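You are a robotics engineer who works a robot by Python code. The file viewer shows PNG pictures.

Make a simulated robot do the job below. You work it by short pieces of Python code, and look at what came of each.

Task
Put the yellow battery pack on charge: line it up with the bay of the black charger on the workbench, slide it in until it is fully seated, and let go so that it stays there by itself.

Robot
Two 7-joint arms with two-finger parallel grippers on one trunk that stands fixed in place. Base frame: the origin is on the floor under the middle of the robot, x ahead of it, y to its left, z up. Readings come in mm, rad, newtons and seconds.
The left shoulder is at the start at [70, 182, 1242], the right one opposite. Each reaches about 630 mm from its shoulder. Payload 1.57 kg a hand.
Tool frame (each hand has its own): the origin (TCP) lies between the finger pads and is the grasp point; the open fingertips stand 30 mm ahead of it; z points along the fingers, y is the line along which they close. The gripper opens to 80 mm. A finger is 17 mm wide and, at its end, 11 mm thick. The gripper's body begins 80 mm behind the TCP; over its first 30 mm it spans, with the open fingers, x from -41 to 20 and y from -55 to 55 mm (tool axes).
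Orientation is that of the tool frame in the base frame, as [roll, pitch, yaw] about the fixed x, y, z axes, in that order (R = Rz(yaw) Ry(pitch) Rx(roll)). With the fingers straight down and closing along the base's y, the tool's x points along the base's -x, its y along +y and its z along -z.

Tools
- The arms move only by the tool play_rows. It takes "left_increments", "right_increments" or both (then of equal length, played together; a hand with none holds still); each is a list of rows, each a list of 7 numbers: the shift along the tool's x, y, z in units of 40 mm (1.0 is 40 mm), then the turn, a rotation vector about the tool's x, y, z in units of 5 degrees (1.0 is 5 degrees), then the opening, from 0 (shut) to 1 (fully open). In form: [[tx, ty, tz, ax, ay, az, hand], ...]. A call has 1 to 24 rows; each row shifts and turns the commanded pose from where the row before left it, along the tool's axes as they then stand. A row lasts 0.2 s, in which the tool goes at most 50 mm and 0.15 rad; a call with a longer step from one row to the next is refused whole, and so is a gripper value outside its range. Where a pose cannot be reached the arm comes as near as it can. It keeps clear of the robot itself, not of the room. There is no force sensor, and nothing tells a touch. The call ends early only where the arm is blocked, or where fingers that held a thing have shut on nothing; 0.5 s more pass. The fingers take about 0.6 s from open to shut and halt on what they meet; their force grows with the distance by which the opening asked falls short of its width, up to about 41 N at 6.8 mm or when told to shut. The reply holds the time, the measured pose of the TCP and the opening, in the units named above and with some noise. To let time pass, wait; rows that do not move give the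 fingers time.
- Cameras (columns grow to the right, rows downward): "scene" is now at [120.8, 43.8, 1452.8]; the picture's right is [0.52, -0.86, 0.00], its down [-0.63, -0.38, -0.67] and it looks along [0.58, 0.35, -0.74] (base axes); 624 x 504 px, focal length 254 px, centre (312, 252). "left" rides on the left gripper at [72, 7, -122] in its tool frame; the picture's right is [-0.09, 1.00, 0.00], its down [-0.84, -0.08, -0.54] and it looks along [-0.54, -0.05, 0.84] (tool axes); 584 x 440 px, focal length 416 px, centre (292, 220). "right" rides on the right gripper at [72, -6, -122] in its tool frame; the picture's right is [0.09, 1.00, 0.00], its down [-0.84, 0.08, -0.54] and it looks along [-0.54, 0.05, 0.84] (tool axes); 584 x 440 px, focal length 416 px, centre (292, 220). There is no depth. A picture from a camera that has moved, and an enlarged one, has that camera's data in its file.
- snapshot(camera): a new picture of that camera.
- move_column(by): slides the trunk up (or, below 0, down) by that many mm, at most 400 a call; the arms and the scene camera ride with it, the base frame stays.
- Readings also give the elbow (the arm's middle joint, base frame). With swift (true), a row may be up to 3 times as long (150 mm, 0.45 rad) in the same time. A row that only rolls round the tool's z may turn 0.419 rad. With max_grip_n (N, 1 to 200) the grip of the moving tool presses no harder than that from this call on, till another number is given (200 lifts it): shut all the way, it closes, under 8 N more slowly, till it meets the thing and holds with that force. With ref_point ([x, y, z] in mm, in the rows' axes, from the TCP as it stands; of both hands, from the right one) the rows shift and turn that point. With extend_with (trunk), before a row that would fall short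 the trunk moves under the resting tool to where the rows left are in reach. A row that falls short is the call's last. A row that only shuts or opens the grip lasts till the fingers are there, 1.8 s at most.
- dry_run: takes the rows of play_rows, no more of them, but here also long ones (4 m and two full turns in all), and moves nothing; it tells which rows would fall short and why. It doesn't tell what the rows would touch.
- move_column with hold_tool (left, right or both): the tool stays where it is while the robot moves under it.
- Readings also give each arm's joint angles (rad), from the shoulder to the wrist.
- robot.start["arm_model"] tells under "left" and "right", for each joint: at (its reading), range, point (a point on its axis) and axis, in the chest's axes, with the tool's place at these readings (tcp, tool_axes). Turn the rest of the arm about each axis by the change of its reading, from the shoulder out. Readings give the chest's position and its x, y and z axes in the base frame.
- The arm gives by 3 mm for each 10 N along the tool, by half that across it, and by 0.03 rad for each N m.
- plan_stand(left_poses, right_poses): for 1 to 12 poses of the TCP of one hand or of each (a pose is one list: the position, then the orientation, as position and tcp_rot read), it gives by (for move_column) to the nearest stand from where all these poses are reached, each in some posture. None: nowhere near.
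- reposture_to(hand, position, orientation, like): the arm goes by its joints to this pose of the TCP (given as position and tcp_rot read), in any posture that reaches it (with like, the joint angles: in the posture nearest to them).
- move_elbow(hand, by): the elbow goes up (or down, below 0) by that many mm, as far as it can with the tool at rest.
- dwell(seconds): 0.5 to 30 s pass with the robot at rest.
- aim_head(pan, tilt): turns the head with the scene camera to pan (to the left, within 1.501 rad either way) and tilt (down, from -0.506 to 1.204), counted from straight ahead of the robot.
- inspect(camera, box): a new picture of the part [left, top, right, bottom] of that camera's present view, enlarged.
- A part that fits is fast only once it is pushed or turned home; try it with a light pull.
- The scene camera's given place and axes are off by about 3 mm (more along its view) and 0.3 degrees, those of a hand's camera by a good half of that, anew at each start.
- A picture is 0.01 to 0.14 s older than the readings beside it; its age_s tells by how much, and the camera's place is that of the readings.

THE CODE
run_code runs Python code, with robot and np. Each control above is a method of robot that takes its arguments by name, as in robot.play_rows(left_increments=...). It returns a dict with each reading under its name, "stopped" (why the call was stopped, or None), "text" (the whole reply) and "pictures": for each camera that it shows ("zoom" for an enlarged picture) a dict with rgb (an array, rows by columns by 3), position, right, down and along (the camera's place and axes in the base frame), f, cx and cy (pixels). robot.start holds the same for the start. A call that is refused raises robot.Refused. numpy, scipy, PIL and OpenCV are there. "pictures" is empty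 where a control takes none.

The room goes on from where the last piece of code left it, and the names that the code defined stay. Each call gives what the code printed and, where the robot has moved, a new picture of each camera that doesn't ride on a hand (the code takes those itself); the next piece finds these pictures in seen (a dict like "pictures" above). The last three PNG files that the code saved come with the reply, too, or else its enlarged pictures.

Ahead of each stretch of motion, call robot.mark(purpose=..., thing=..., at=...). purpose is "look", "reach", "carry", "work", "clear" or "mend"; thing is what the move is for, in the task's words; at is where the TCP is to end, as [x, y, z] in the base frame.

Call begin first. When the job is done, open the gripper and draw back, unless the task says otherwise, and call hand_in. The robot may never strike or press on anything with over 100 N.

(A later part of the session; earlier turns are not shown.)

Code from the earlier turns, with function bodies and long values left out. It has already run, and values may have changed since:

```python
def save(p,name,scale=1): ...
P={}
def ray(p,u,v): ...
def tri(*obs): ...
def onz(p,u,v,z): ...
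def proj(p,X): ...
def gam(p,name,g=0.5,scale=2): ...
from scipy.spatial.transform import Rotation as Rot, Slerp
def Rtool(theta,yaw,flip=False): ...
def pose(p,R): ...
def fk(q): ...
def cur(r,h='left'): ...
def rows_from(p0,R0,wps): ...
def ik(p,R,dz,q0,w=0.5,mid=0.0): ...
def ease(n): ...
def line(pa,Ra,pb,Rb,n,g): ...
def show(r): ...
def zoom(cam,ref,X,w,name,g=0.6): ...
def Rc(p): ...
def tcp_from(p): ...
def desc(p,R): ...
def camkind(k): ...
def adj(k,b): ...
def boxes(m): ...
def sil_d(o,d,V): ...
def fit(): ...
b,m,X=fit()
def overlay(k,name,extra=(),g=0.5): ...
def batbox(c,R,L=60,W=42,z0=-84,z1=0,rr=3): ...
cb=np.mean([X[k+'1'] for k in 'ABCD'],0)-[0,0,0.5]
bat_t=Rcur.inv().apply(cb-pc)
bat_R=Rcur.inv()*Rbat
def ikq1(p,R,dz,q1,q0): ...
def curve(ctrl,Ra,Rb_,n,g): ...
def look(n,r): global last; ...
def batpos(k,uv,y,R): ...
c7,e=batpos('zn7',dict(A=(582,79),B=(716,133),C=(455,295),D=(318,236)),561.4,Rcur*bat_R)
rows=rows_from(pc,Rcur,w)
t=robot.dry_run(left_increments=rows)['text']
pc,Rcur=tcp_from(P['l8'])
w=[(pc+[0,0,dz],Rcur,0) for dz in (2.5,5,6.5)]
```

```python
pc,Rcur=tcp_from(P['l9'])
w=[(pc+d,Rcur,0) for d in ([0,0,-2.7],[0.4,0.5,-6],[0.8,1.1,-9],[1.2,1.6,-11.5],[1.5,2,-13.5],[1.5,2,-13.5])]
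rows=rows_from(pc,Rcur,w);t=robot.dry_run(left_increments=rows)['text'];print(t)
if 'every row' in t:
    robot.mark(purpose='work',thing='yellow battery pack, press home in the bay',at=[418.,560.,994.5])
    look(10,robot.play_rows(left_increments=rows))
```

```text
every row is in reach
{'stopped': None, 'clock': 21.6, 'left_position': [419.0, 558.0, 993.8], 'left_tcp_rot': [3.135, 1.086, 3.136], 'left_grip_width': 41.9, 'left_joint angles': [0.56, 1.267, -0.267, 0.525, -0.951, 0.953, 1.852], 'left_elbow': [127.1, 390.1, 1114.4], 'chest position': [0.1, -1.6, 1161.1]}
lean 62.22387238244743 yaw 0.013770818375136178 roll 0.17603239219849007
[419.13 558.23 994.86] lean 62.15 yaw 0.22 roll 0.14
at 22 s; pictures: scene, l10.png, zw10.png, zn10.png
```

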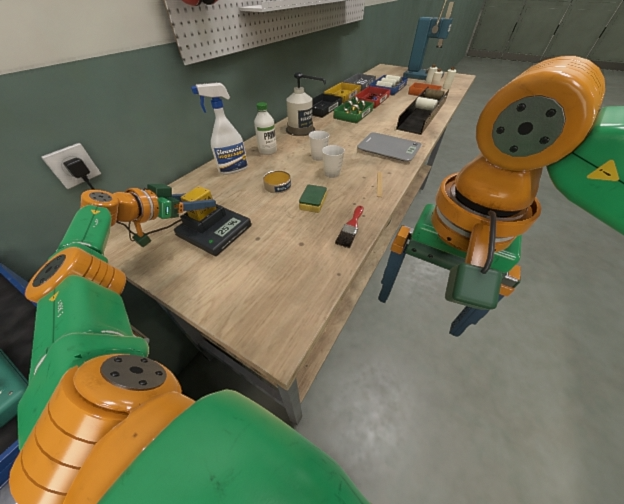

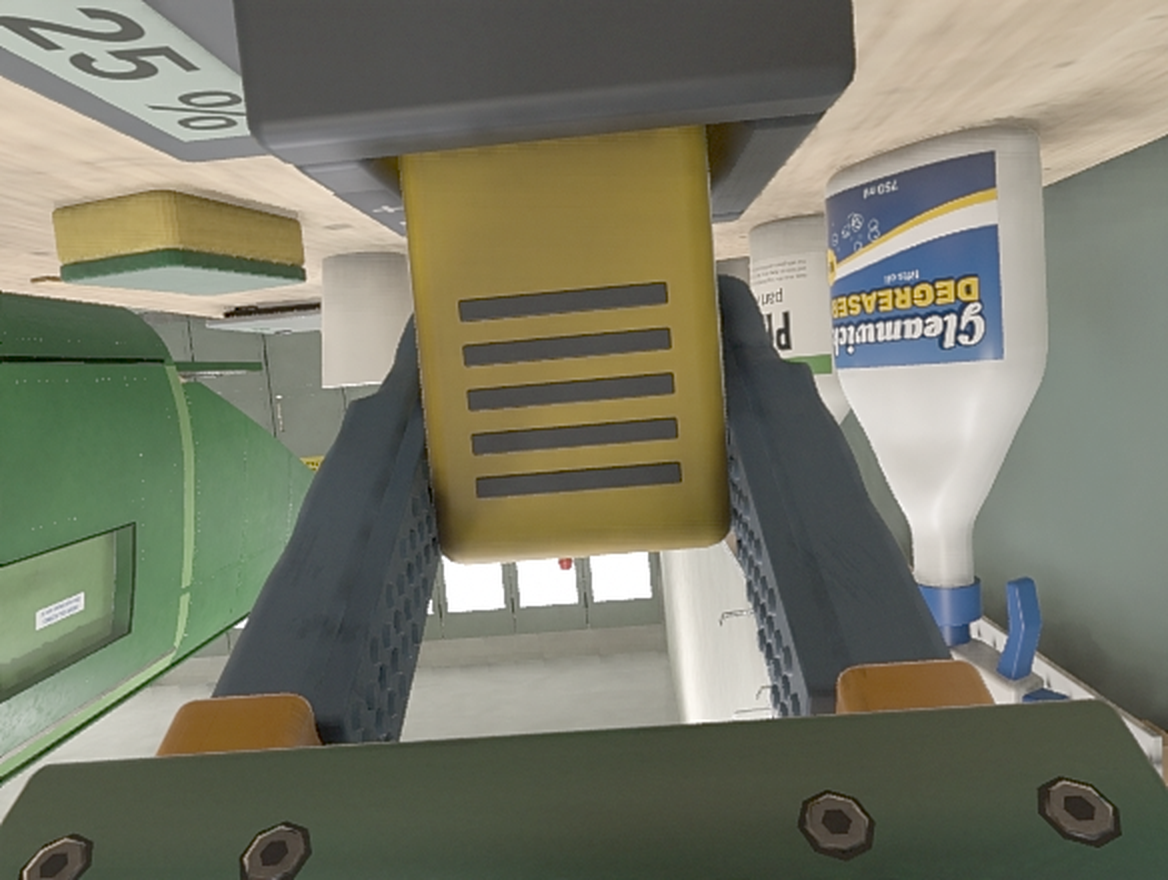

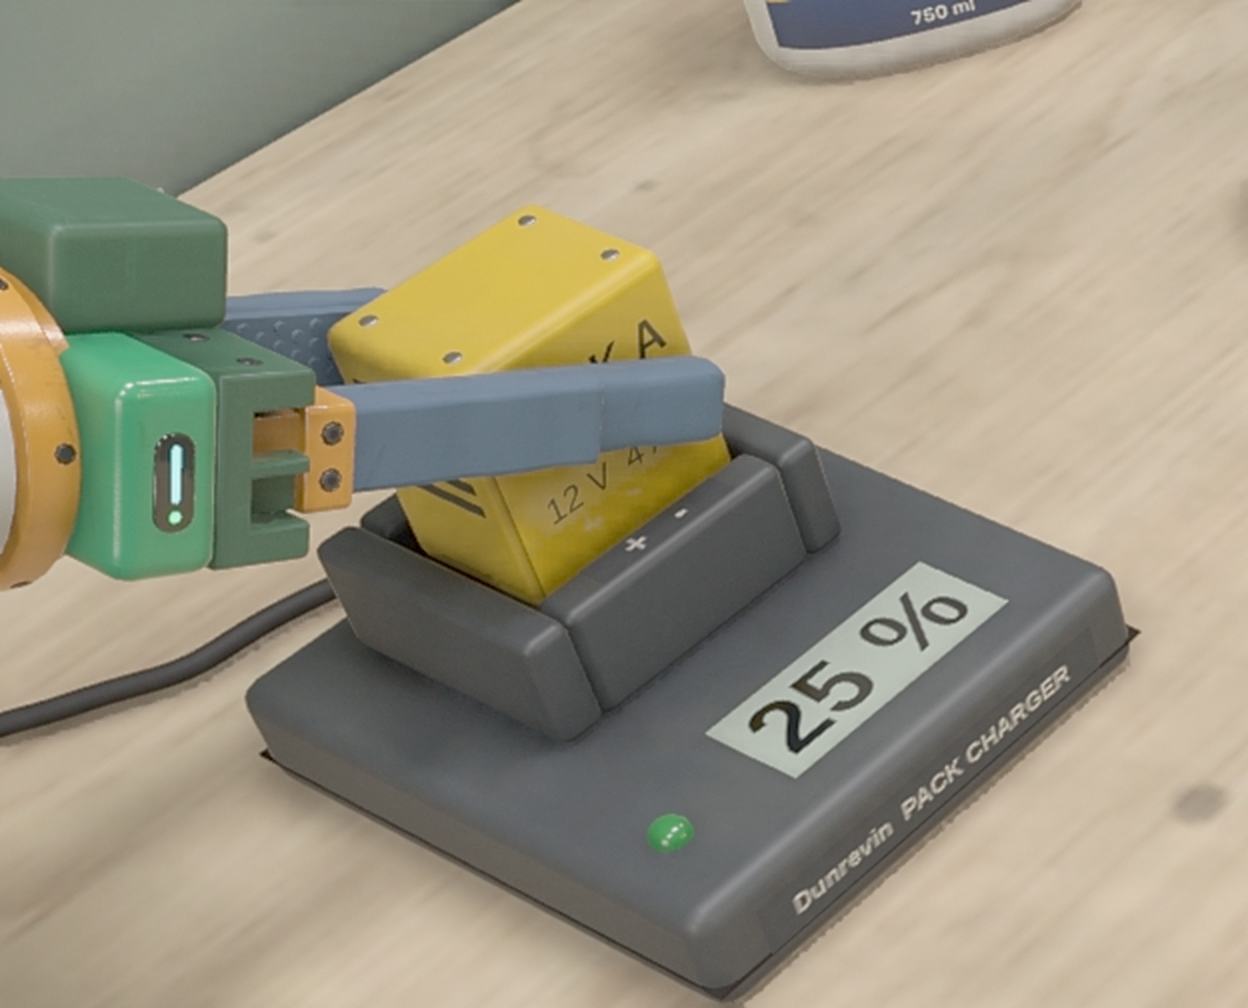

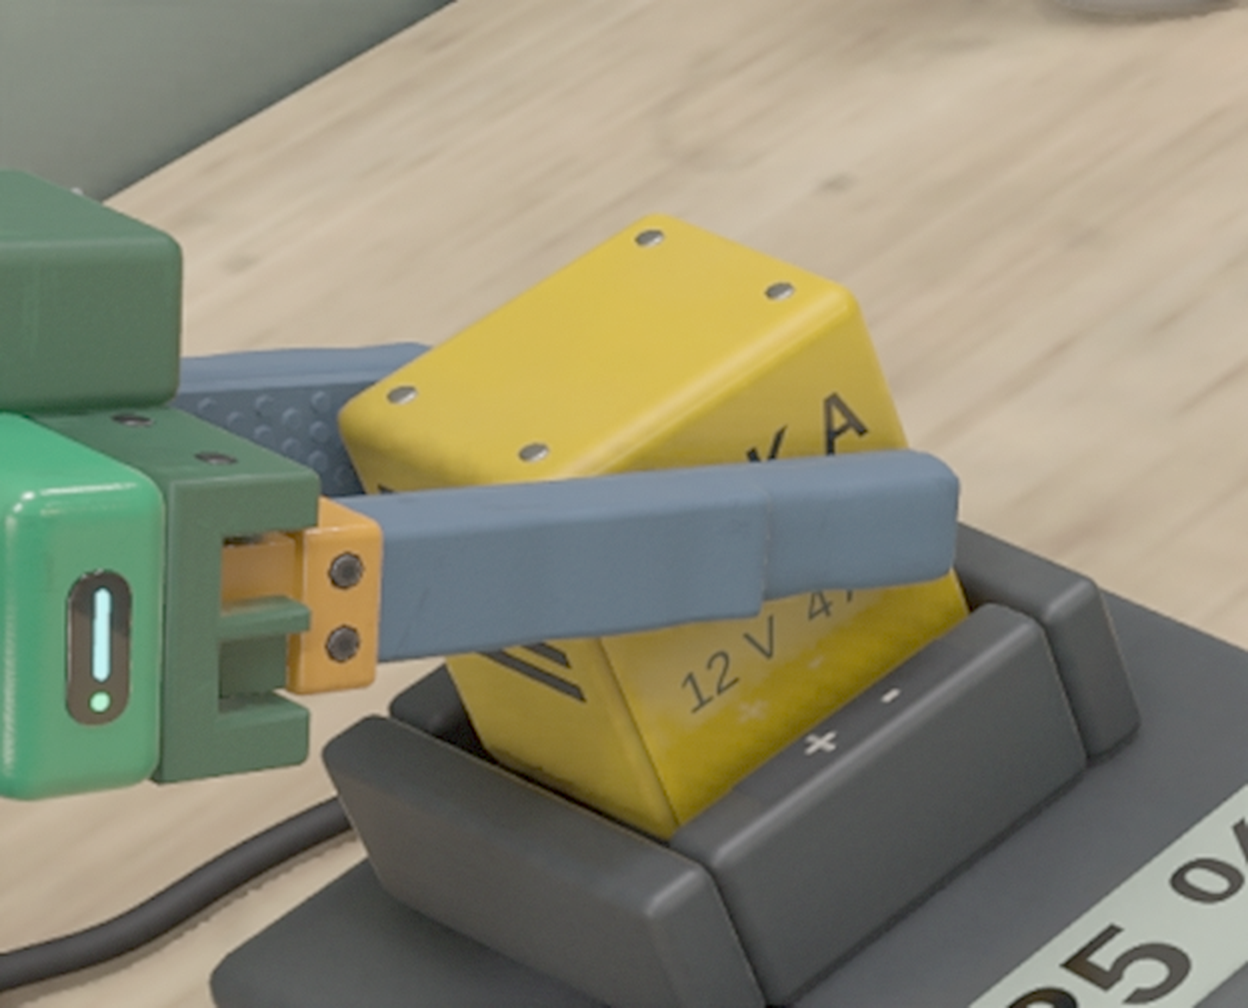

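```python
pc,Rcur=tcp_from(P['l10'])
w=[(pc+d,Rcur,0) for d in ([-0.5,-0.6,4],[-1.1,-1.4,8],[-1.5,-2,11],[-1.5,-2,12])]
robot.mark(purpose='work',thing='yellow battery pack, light pull to check its seat',at=[418.,560.,995.5])
look(11,robot.play_rows(left_increments=rows_from(pc,Rcur,w)))
def rim(k):
    a=P[k]['rgb'].astype(float);y=(a[:,:,0]-a[:,:,2])[:120,270:290].mean(1);th=(y[100]+y[20])/2;i=np.argmax(y>th);return i-1+(th-y[i-1])/(y[i]-y[i-1])
print([(k,round(rim(k),2)) for k in ('l8','l9','l10','l11')])
```

```text
{'stopped': None, 'clock': 23.0, 'left_position': [417.7, 559.6, 995.2], 'left_tcp_rot': [3.138, 1.078, 3.139], 'left_grip_width': 41.9, 'left_joint angles': [0.389, 1.326, -0.209, 0.654, -0.869, 0.895, 1.901], 'left_elbow': [112.5, 395.8, 1118.1], 'chest position': [4.1, 4.2, 1162.6]}
lean 61.76504887198284 yaw 0.03280328708294723 roll 0.09738279734468894
[417.96 559.34 996.61] lean 61.81 yaw 0.14 roll 0.09
[('l8', np.float64(69.35)), ('l9', np.float64(59.12)), ('l10', np.float64(69.24)), ('l11', np.float64(62.91))]
at 23 s; pictures: scene, l11.png, zw11.png, zn11.png
```

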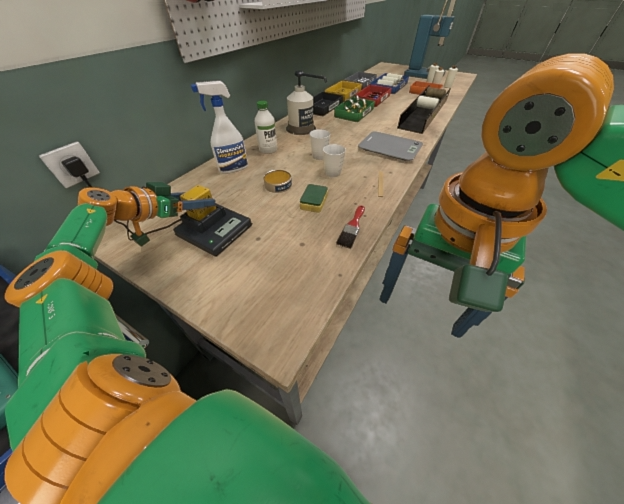

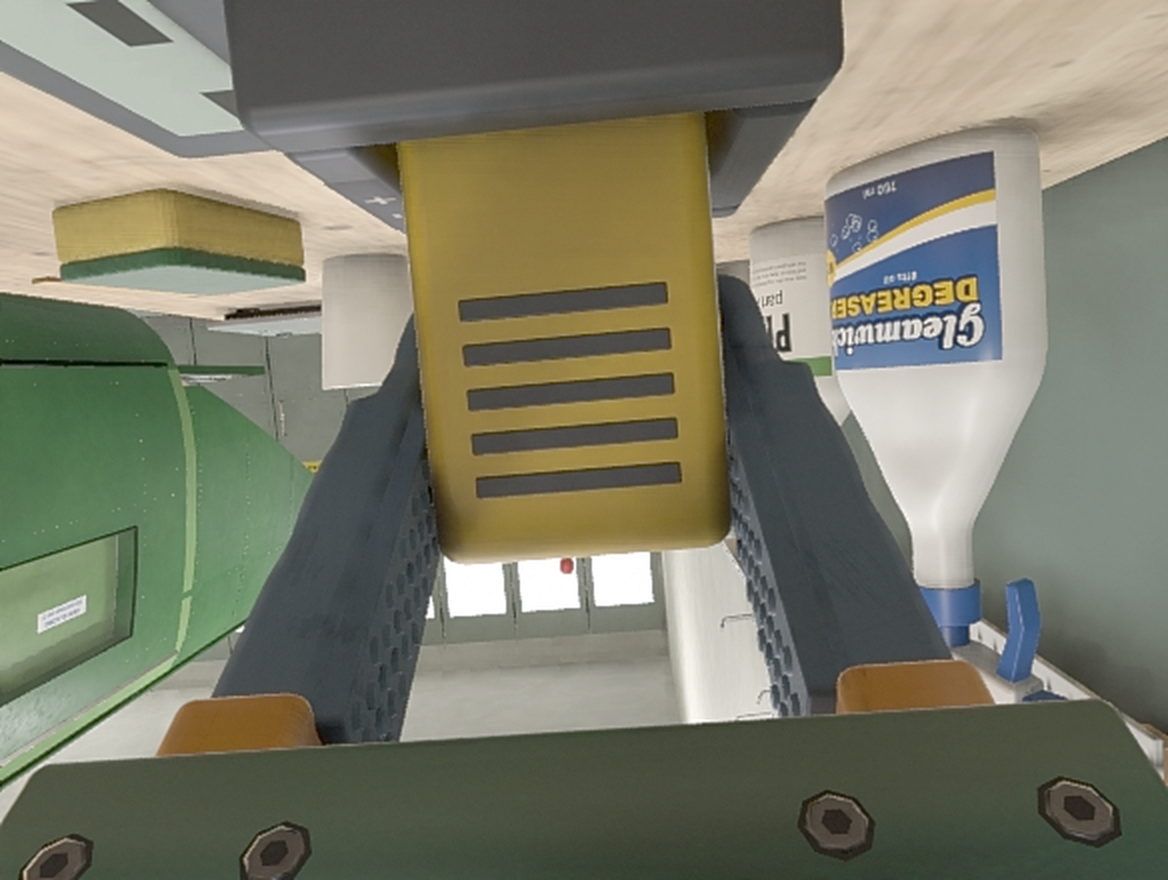

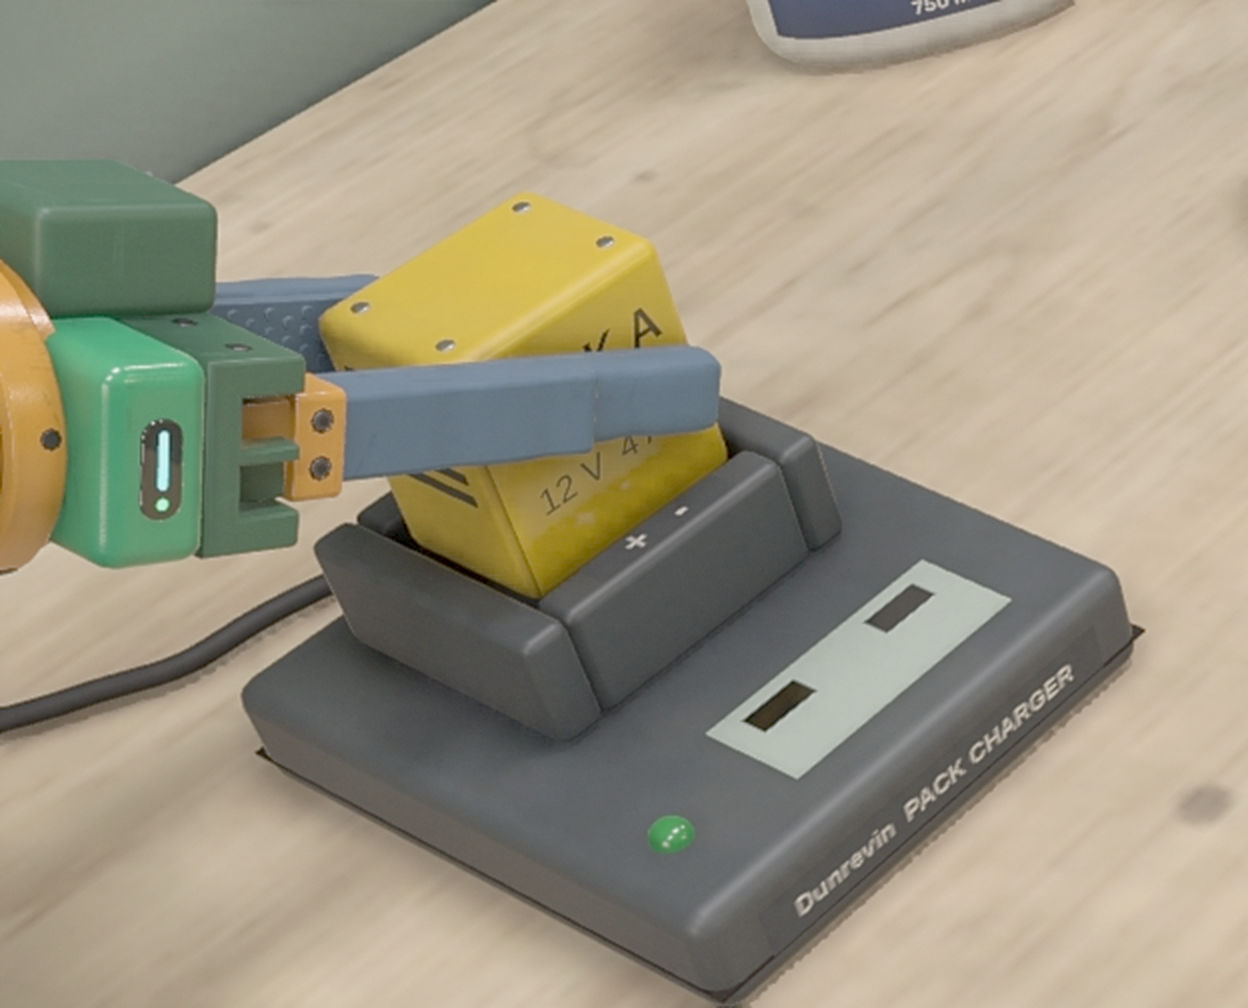

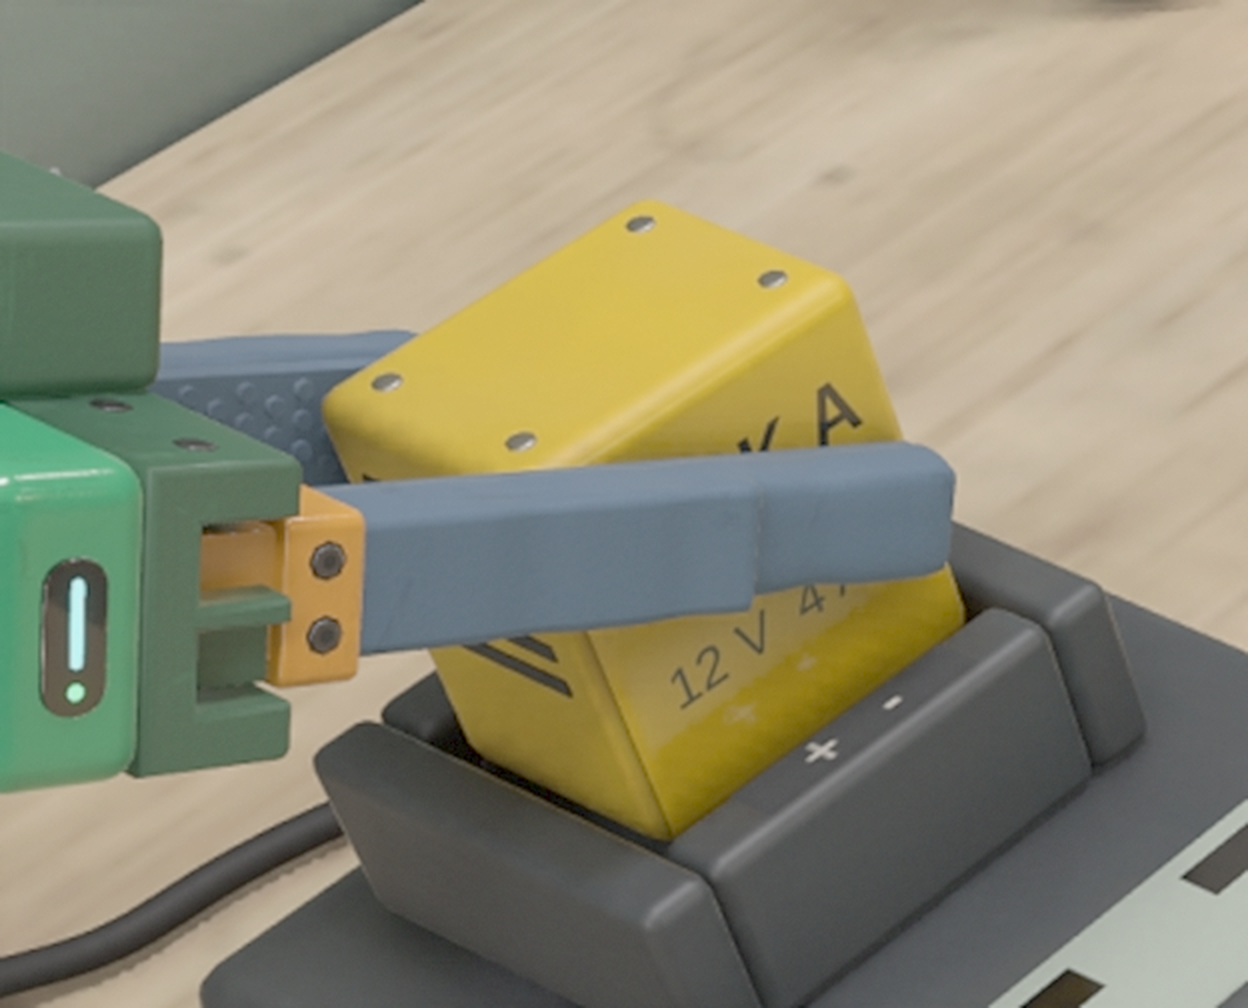

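```python
pc,Rcur=tcp_from(P['l11'])
robot.mark(purpose='work',thing='yellow battery pack, seat it in the bay',at=[418.,560.,994.5])
r=robot.play_rows(left_increments=rows_from(pc,Rcur,[(pc+[0,0,-dz],Rcur,0) for dz in (2.2,4.2)]));show(r)
P['l12']=robot.snapshot(camera='left')['pictures']['left'];print(rim('l12'))
if rim('l12')>68:
    robot.mark(purpose='clear',thing='yellow battery pack',at=[418.,560.,994.])
    look(13,robot.play_rows(left_increments=[[0,0,0,0,0,0,1]]))
```

```text
{'stopped': None, 'clock': 23.8, 'left_position': [419.0, 559.3, 993.9], 'left_tcp_rot': [3.139, 1.083, 3.14], 'left_grip_width': 41.9, 'left_joint angles': [0.422, 1.307, -0.22, 0.625, -0.883, 0.904, 1.885], 'left_elbow': [115.4, 391.4, 1115.2], 'chest position': [2.4, 2.5, 1162.4]}
lean 62.05143138101538 yaw 0.03997035453209226 roll 0.06962152211574878
69.11436170212765
{'stopped': None, 'clock': 25.2, 'left_position': [419.4, 559.1, 991.0], 'left_tcp_rot': [3.141, 1.081, -3.14], 'left_grip_width': 79.8, 'left_joint angles': [0.37, 1.312, -0.201, 0.653, -0.857, 0.881, 1.885], 'left_elbow': [113.4, 391.9, 1114.3], 'chest position': [1.9, 2.5, 1161.5]}
lean 61.93674301808665 yaw 0.12121656325167392 roll 0.01597472791627605
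[419.06 558.78 990.44] lean 61.86 yaw 0.23 roll 0.04
at 25 s; pictures: scene, l13.png, zw13.png, zn13.png
```

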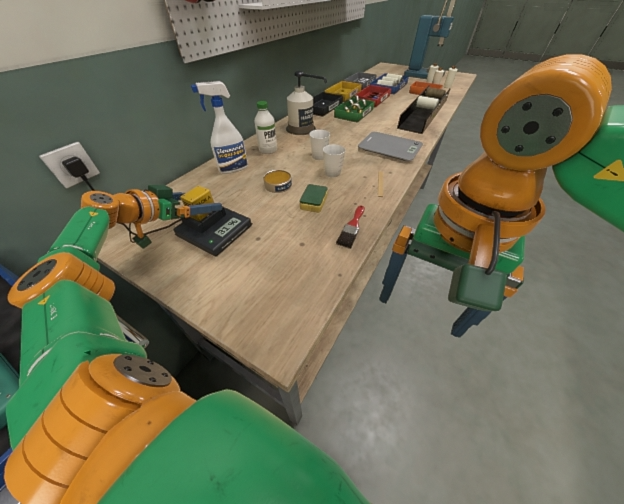

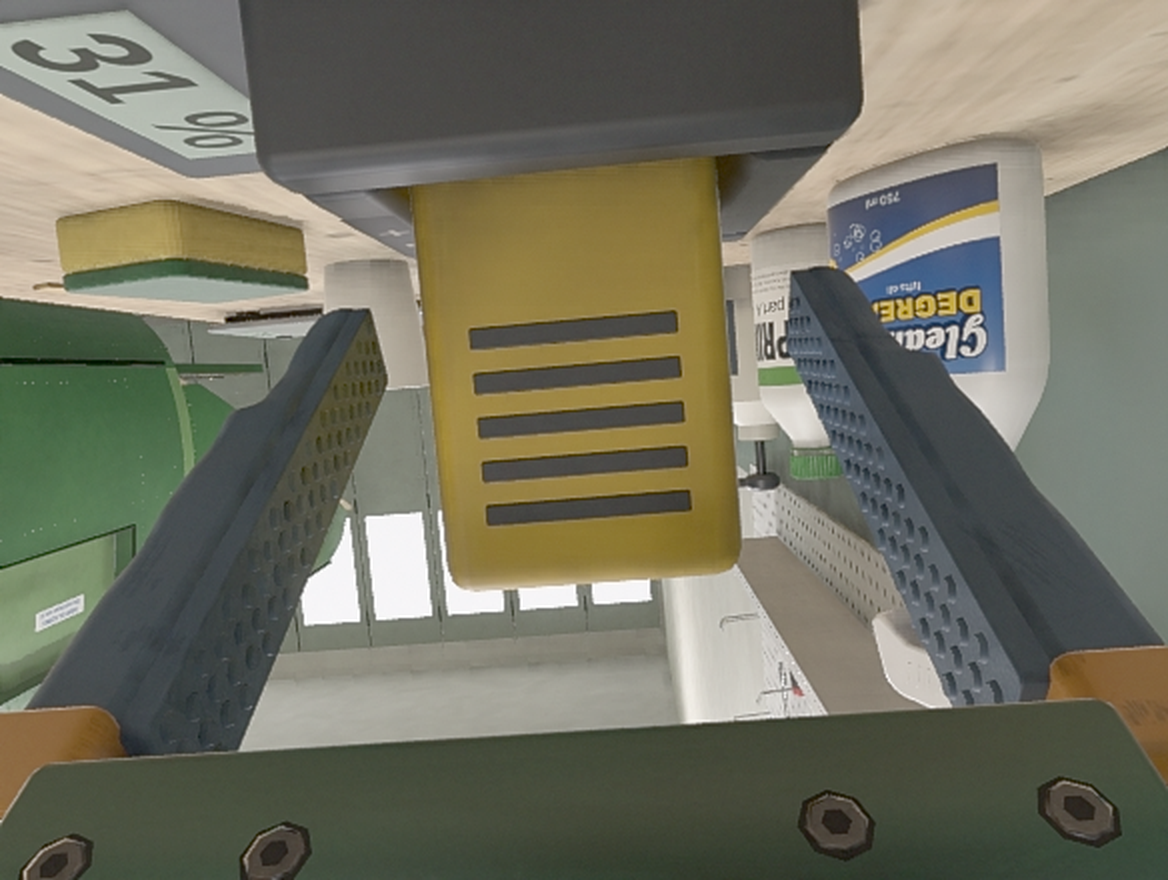

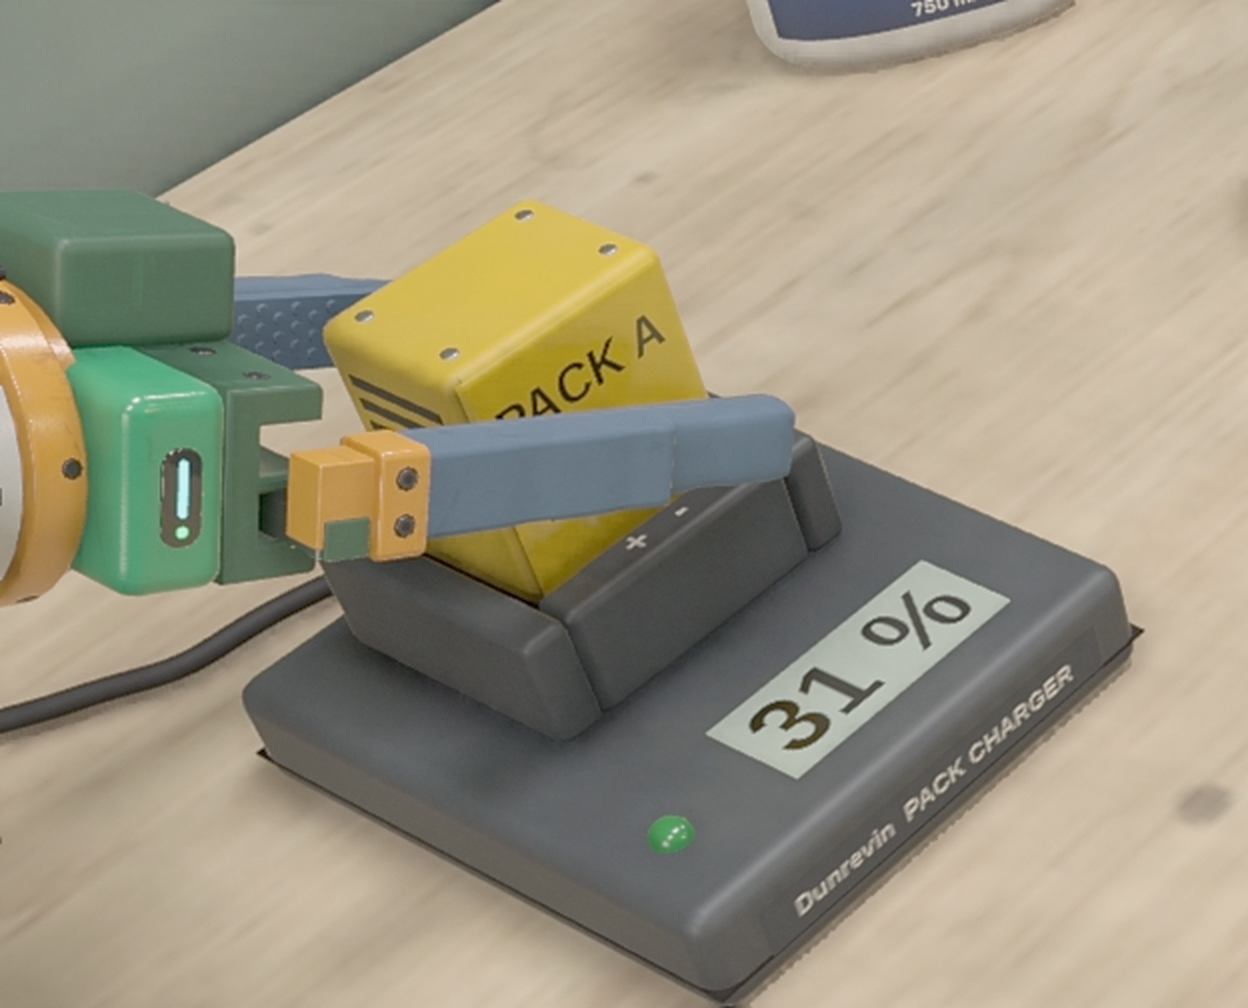

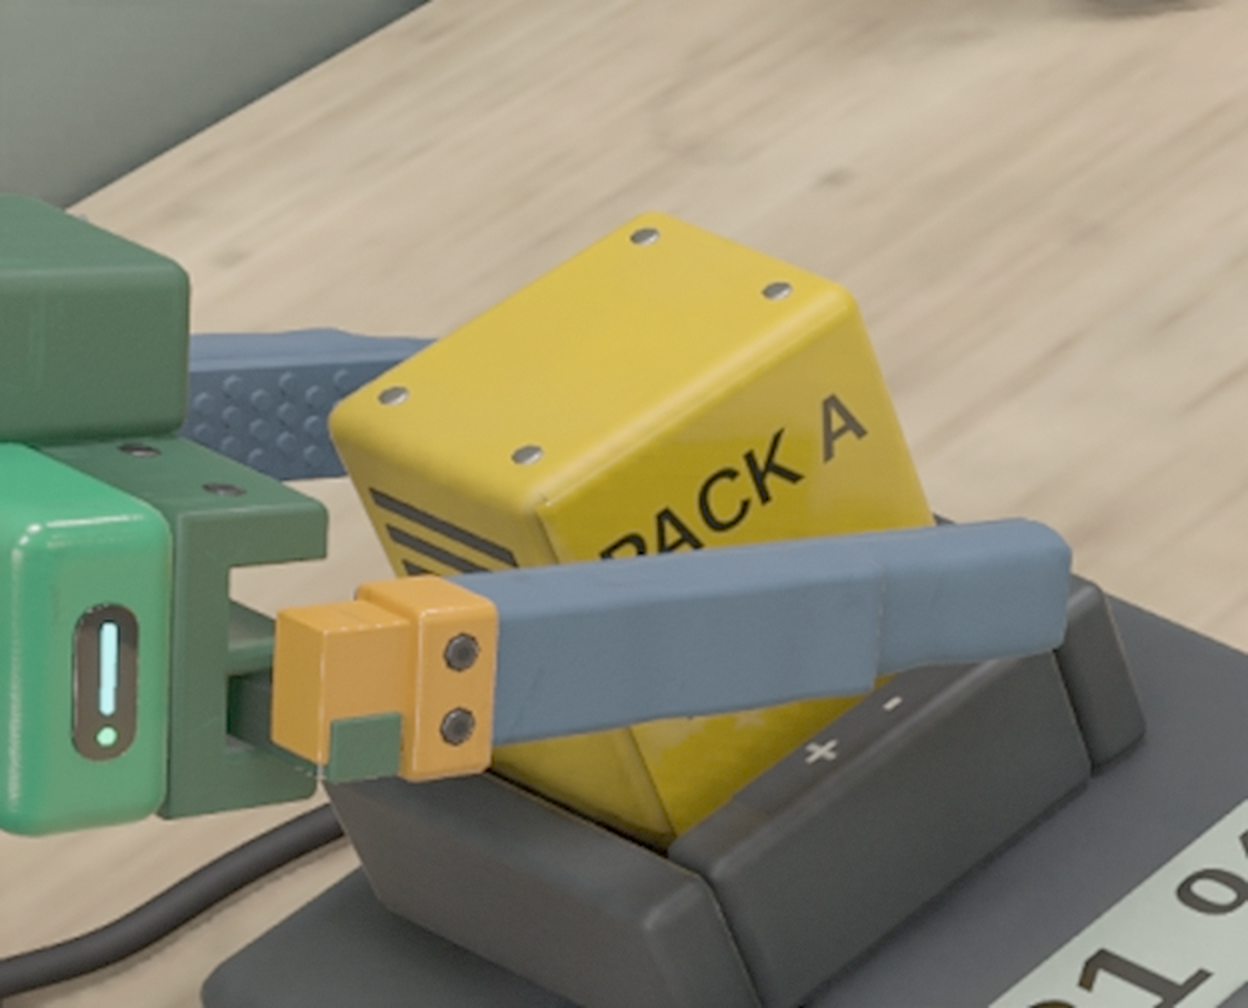

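```python
pc,Rcur=tcp_from(P['l13']);end=pc+[-95,-15,85]
w=curve([pc,pc+[-35,0,28],pc+[-70,0,58],end],Rcur,Rcur,7,1)
rows=rows_from(pc,Rcur,w);t=robot.dry_run(left_increments=rows)['text'];print(t)
if 'every row' in t:
    robot.mark(purpose='clear',thing='yellow battery pack',at=[float(v) for v in end])
    look(14,robot.play_rows(left_increments=rows))
    overlay('zn14','zn14.png',[batbox(np.array([419.5,560.5,1014.5]),Rot.from_euler('z',0.2,degrees=True),z0=-84.5)])
```

```text
every row is in reach
{'stopped': None, 'clock': 27.2, 'left_position': [322.4, 541.8, 1076.0], 'left_tcp_rot': [3.135, 1.079, 3.136], 'left_grip_width': 79.8, 'left_joint angles': [-0.857, 1.122, 1.421, 1.292, -1.267, 1.157, 2.334], 'left_elbow': [20.0, 387.2, 1111.4], 'chest position': [2.6, 2.7, 1163.5]}
lean 61.82281310108159 yaw 0.012530430787426348 roll 0.1783674910417629
[ 321.66  542.14 1077.57] lean 61.76 yaw 0.15 roll 0.32
at 27 s; pictures: scene, l14.png, zw14.png, zn14.png
```

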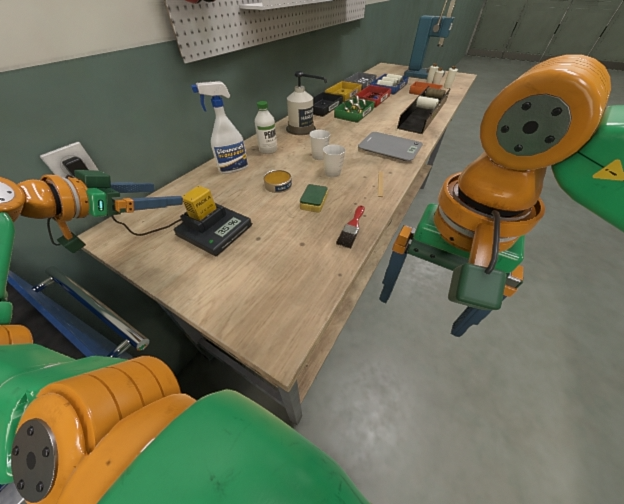

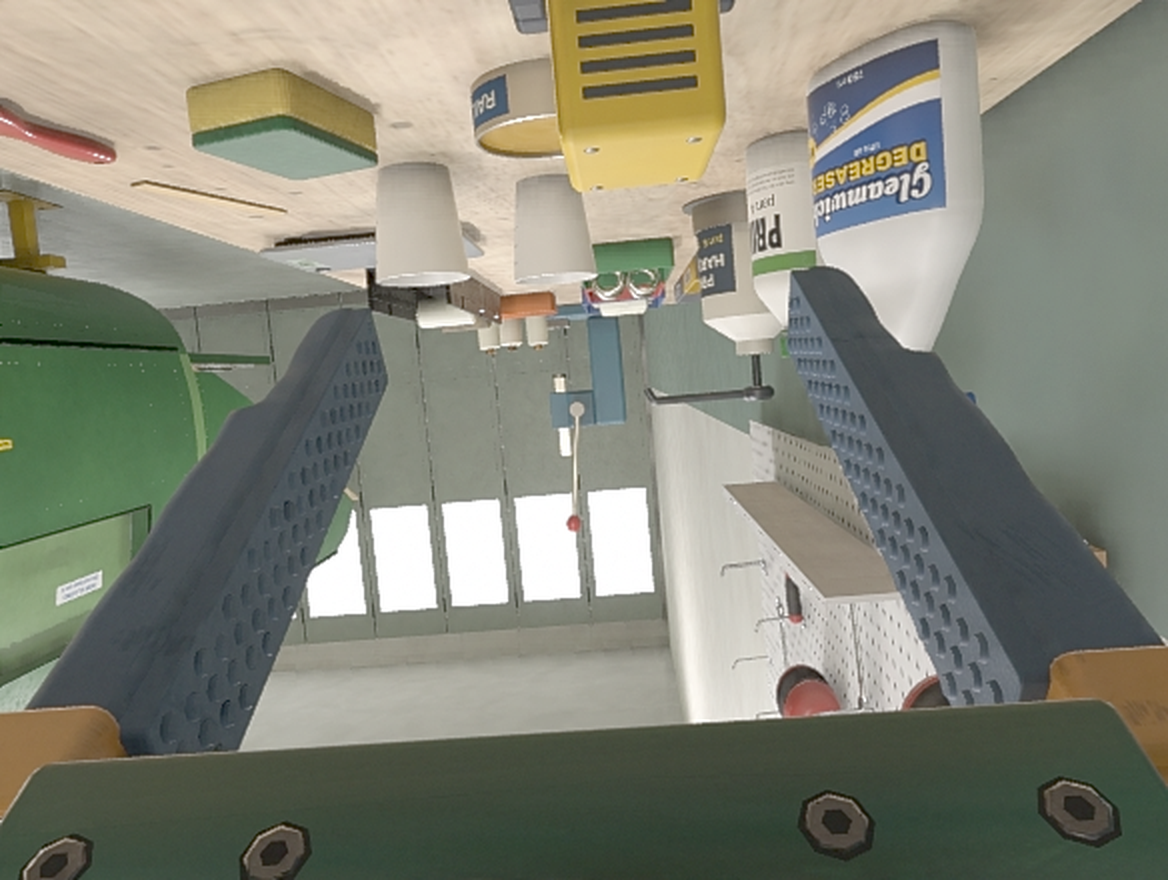

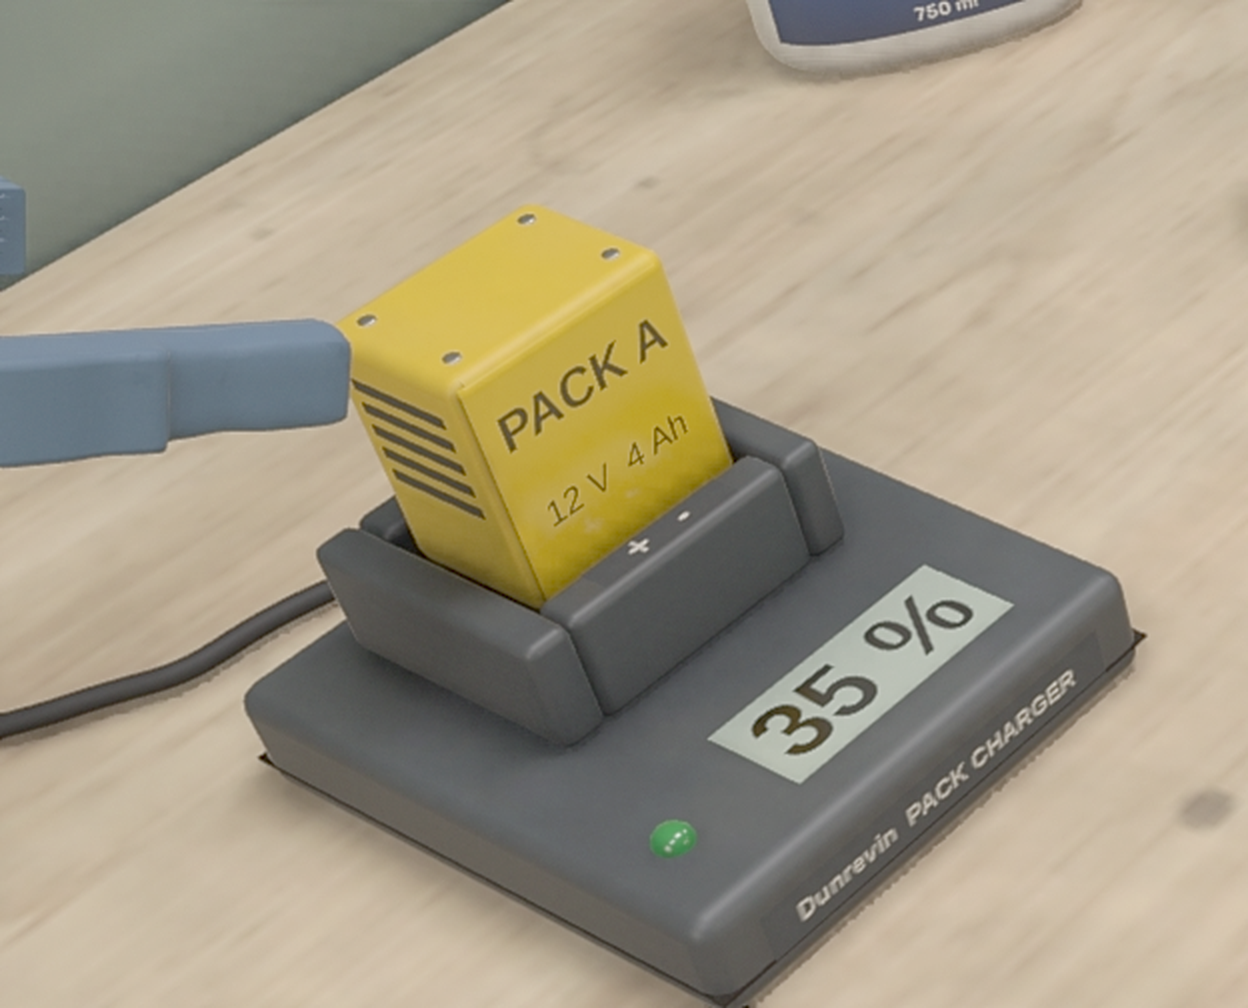

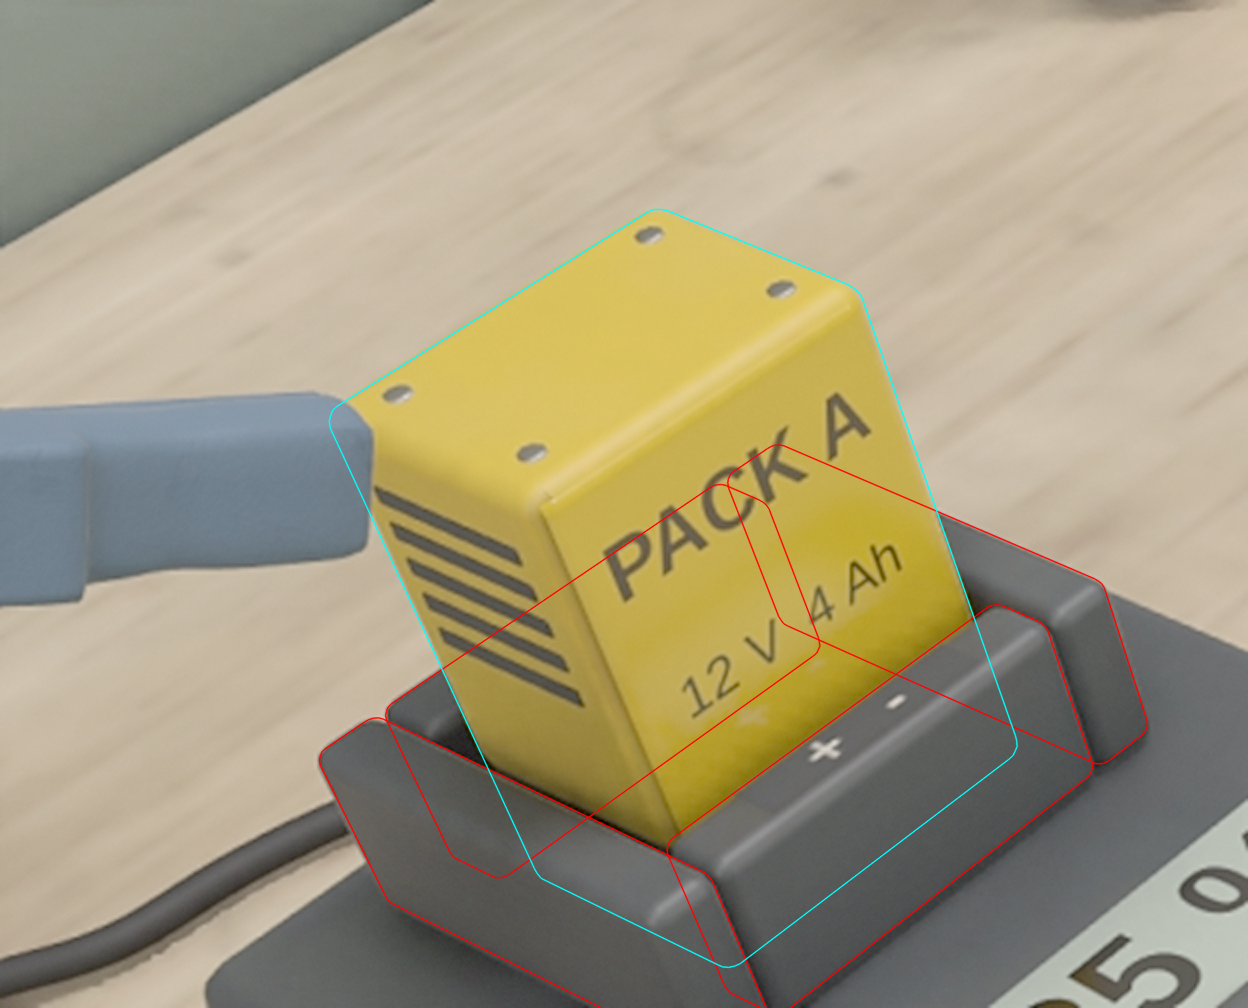

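Request:
hand_in()

```text
Handed in.
```

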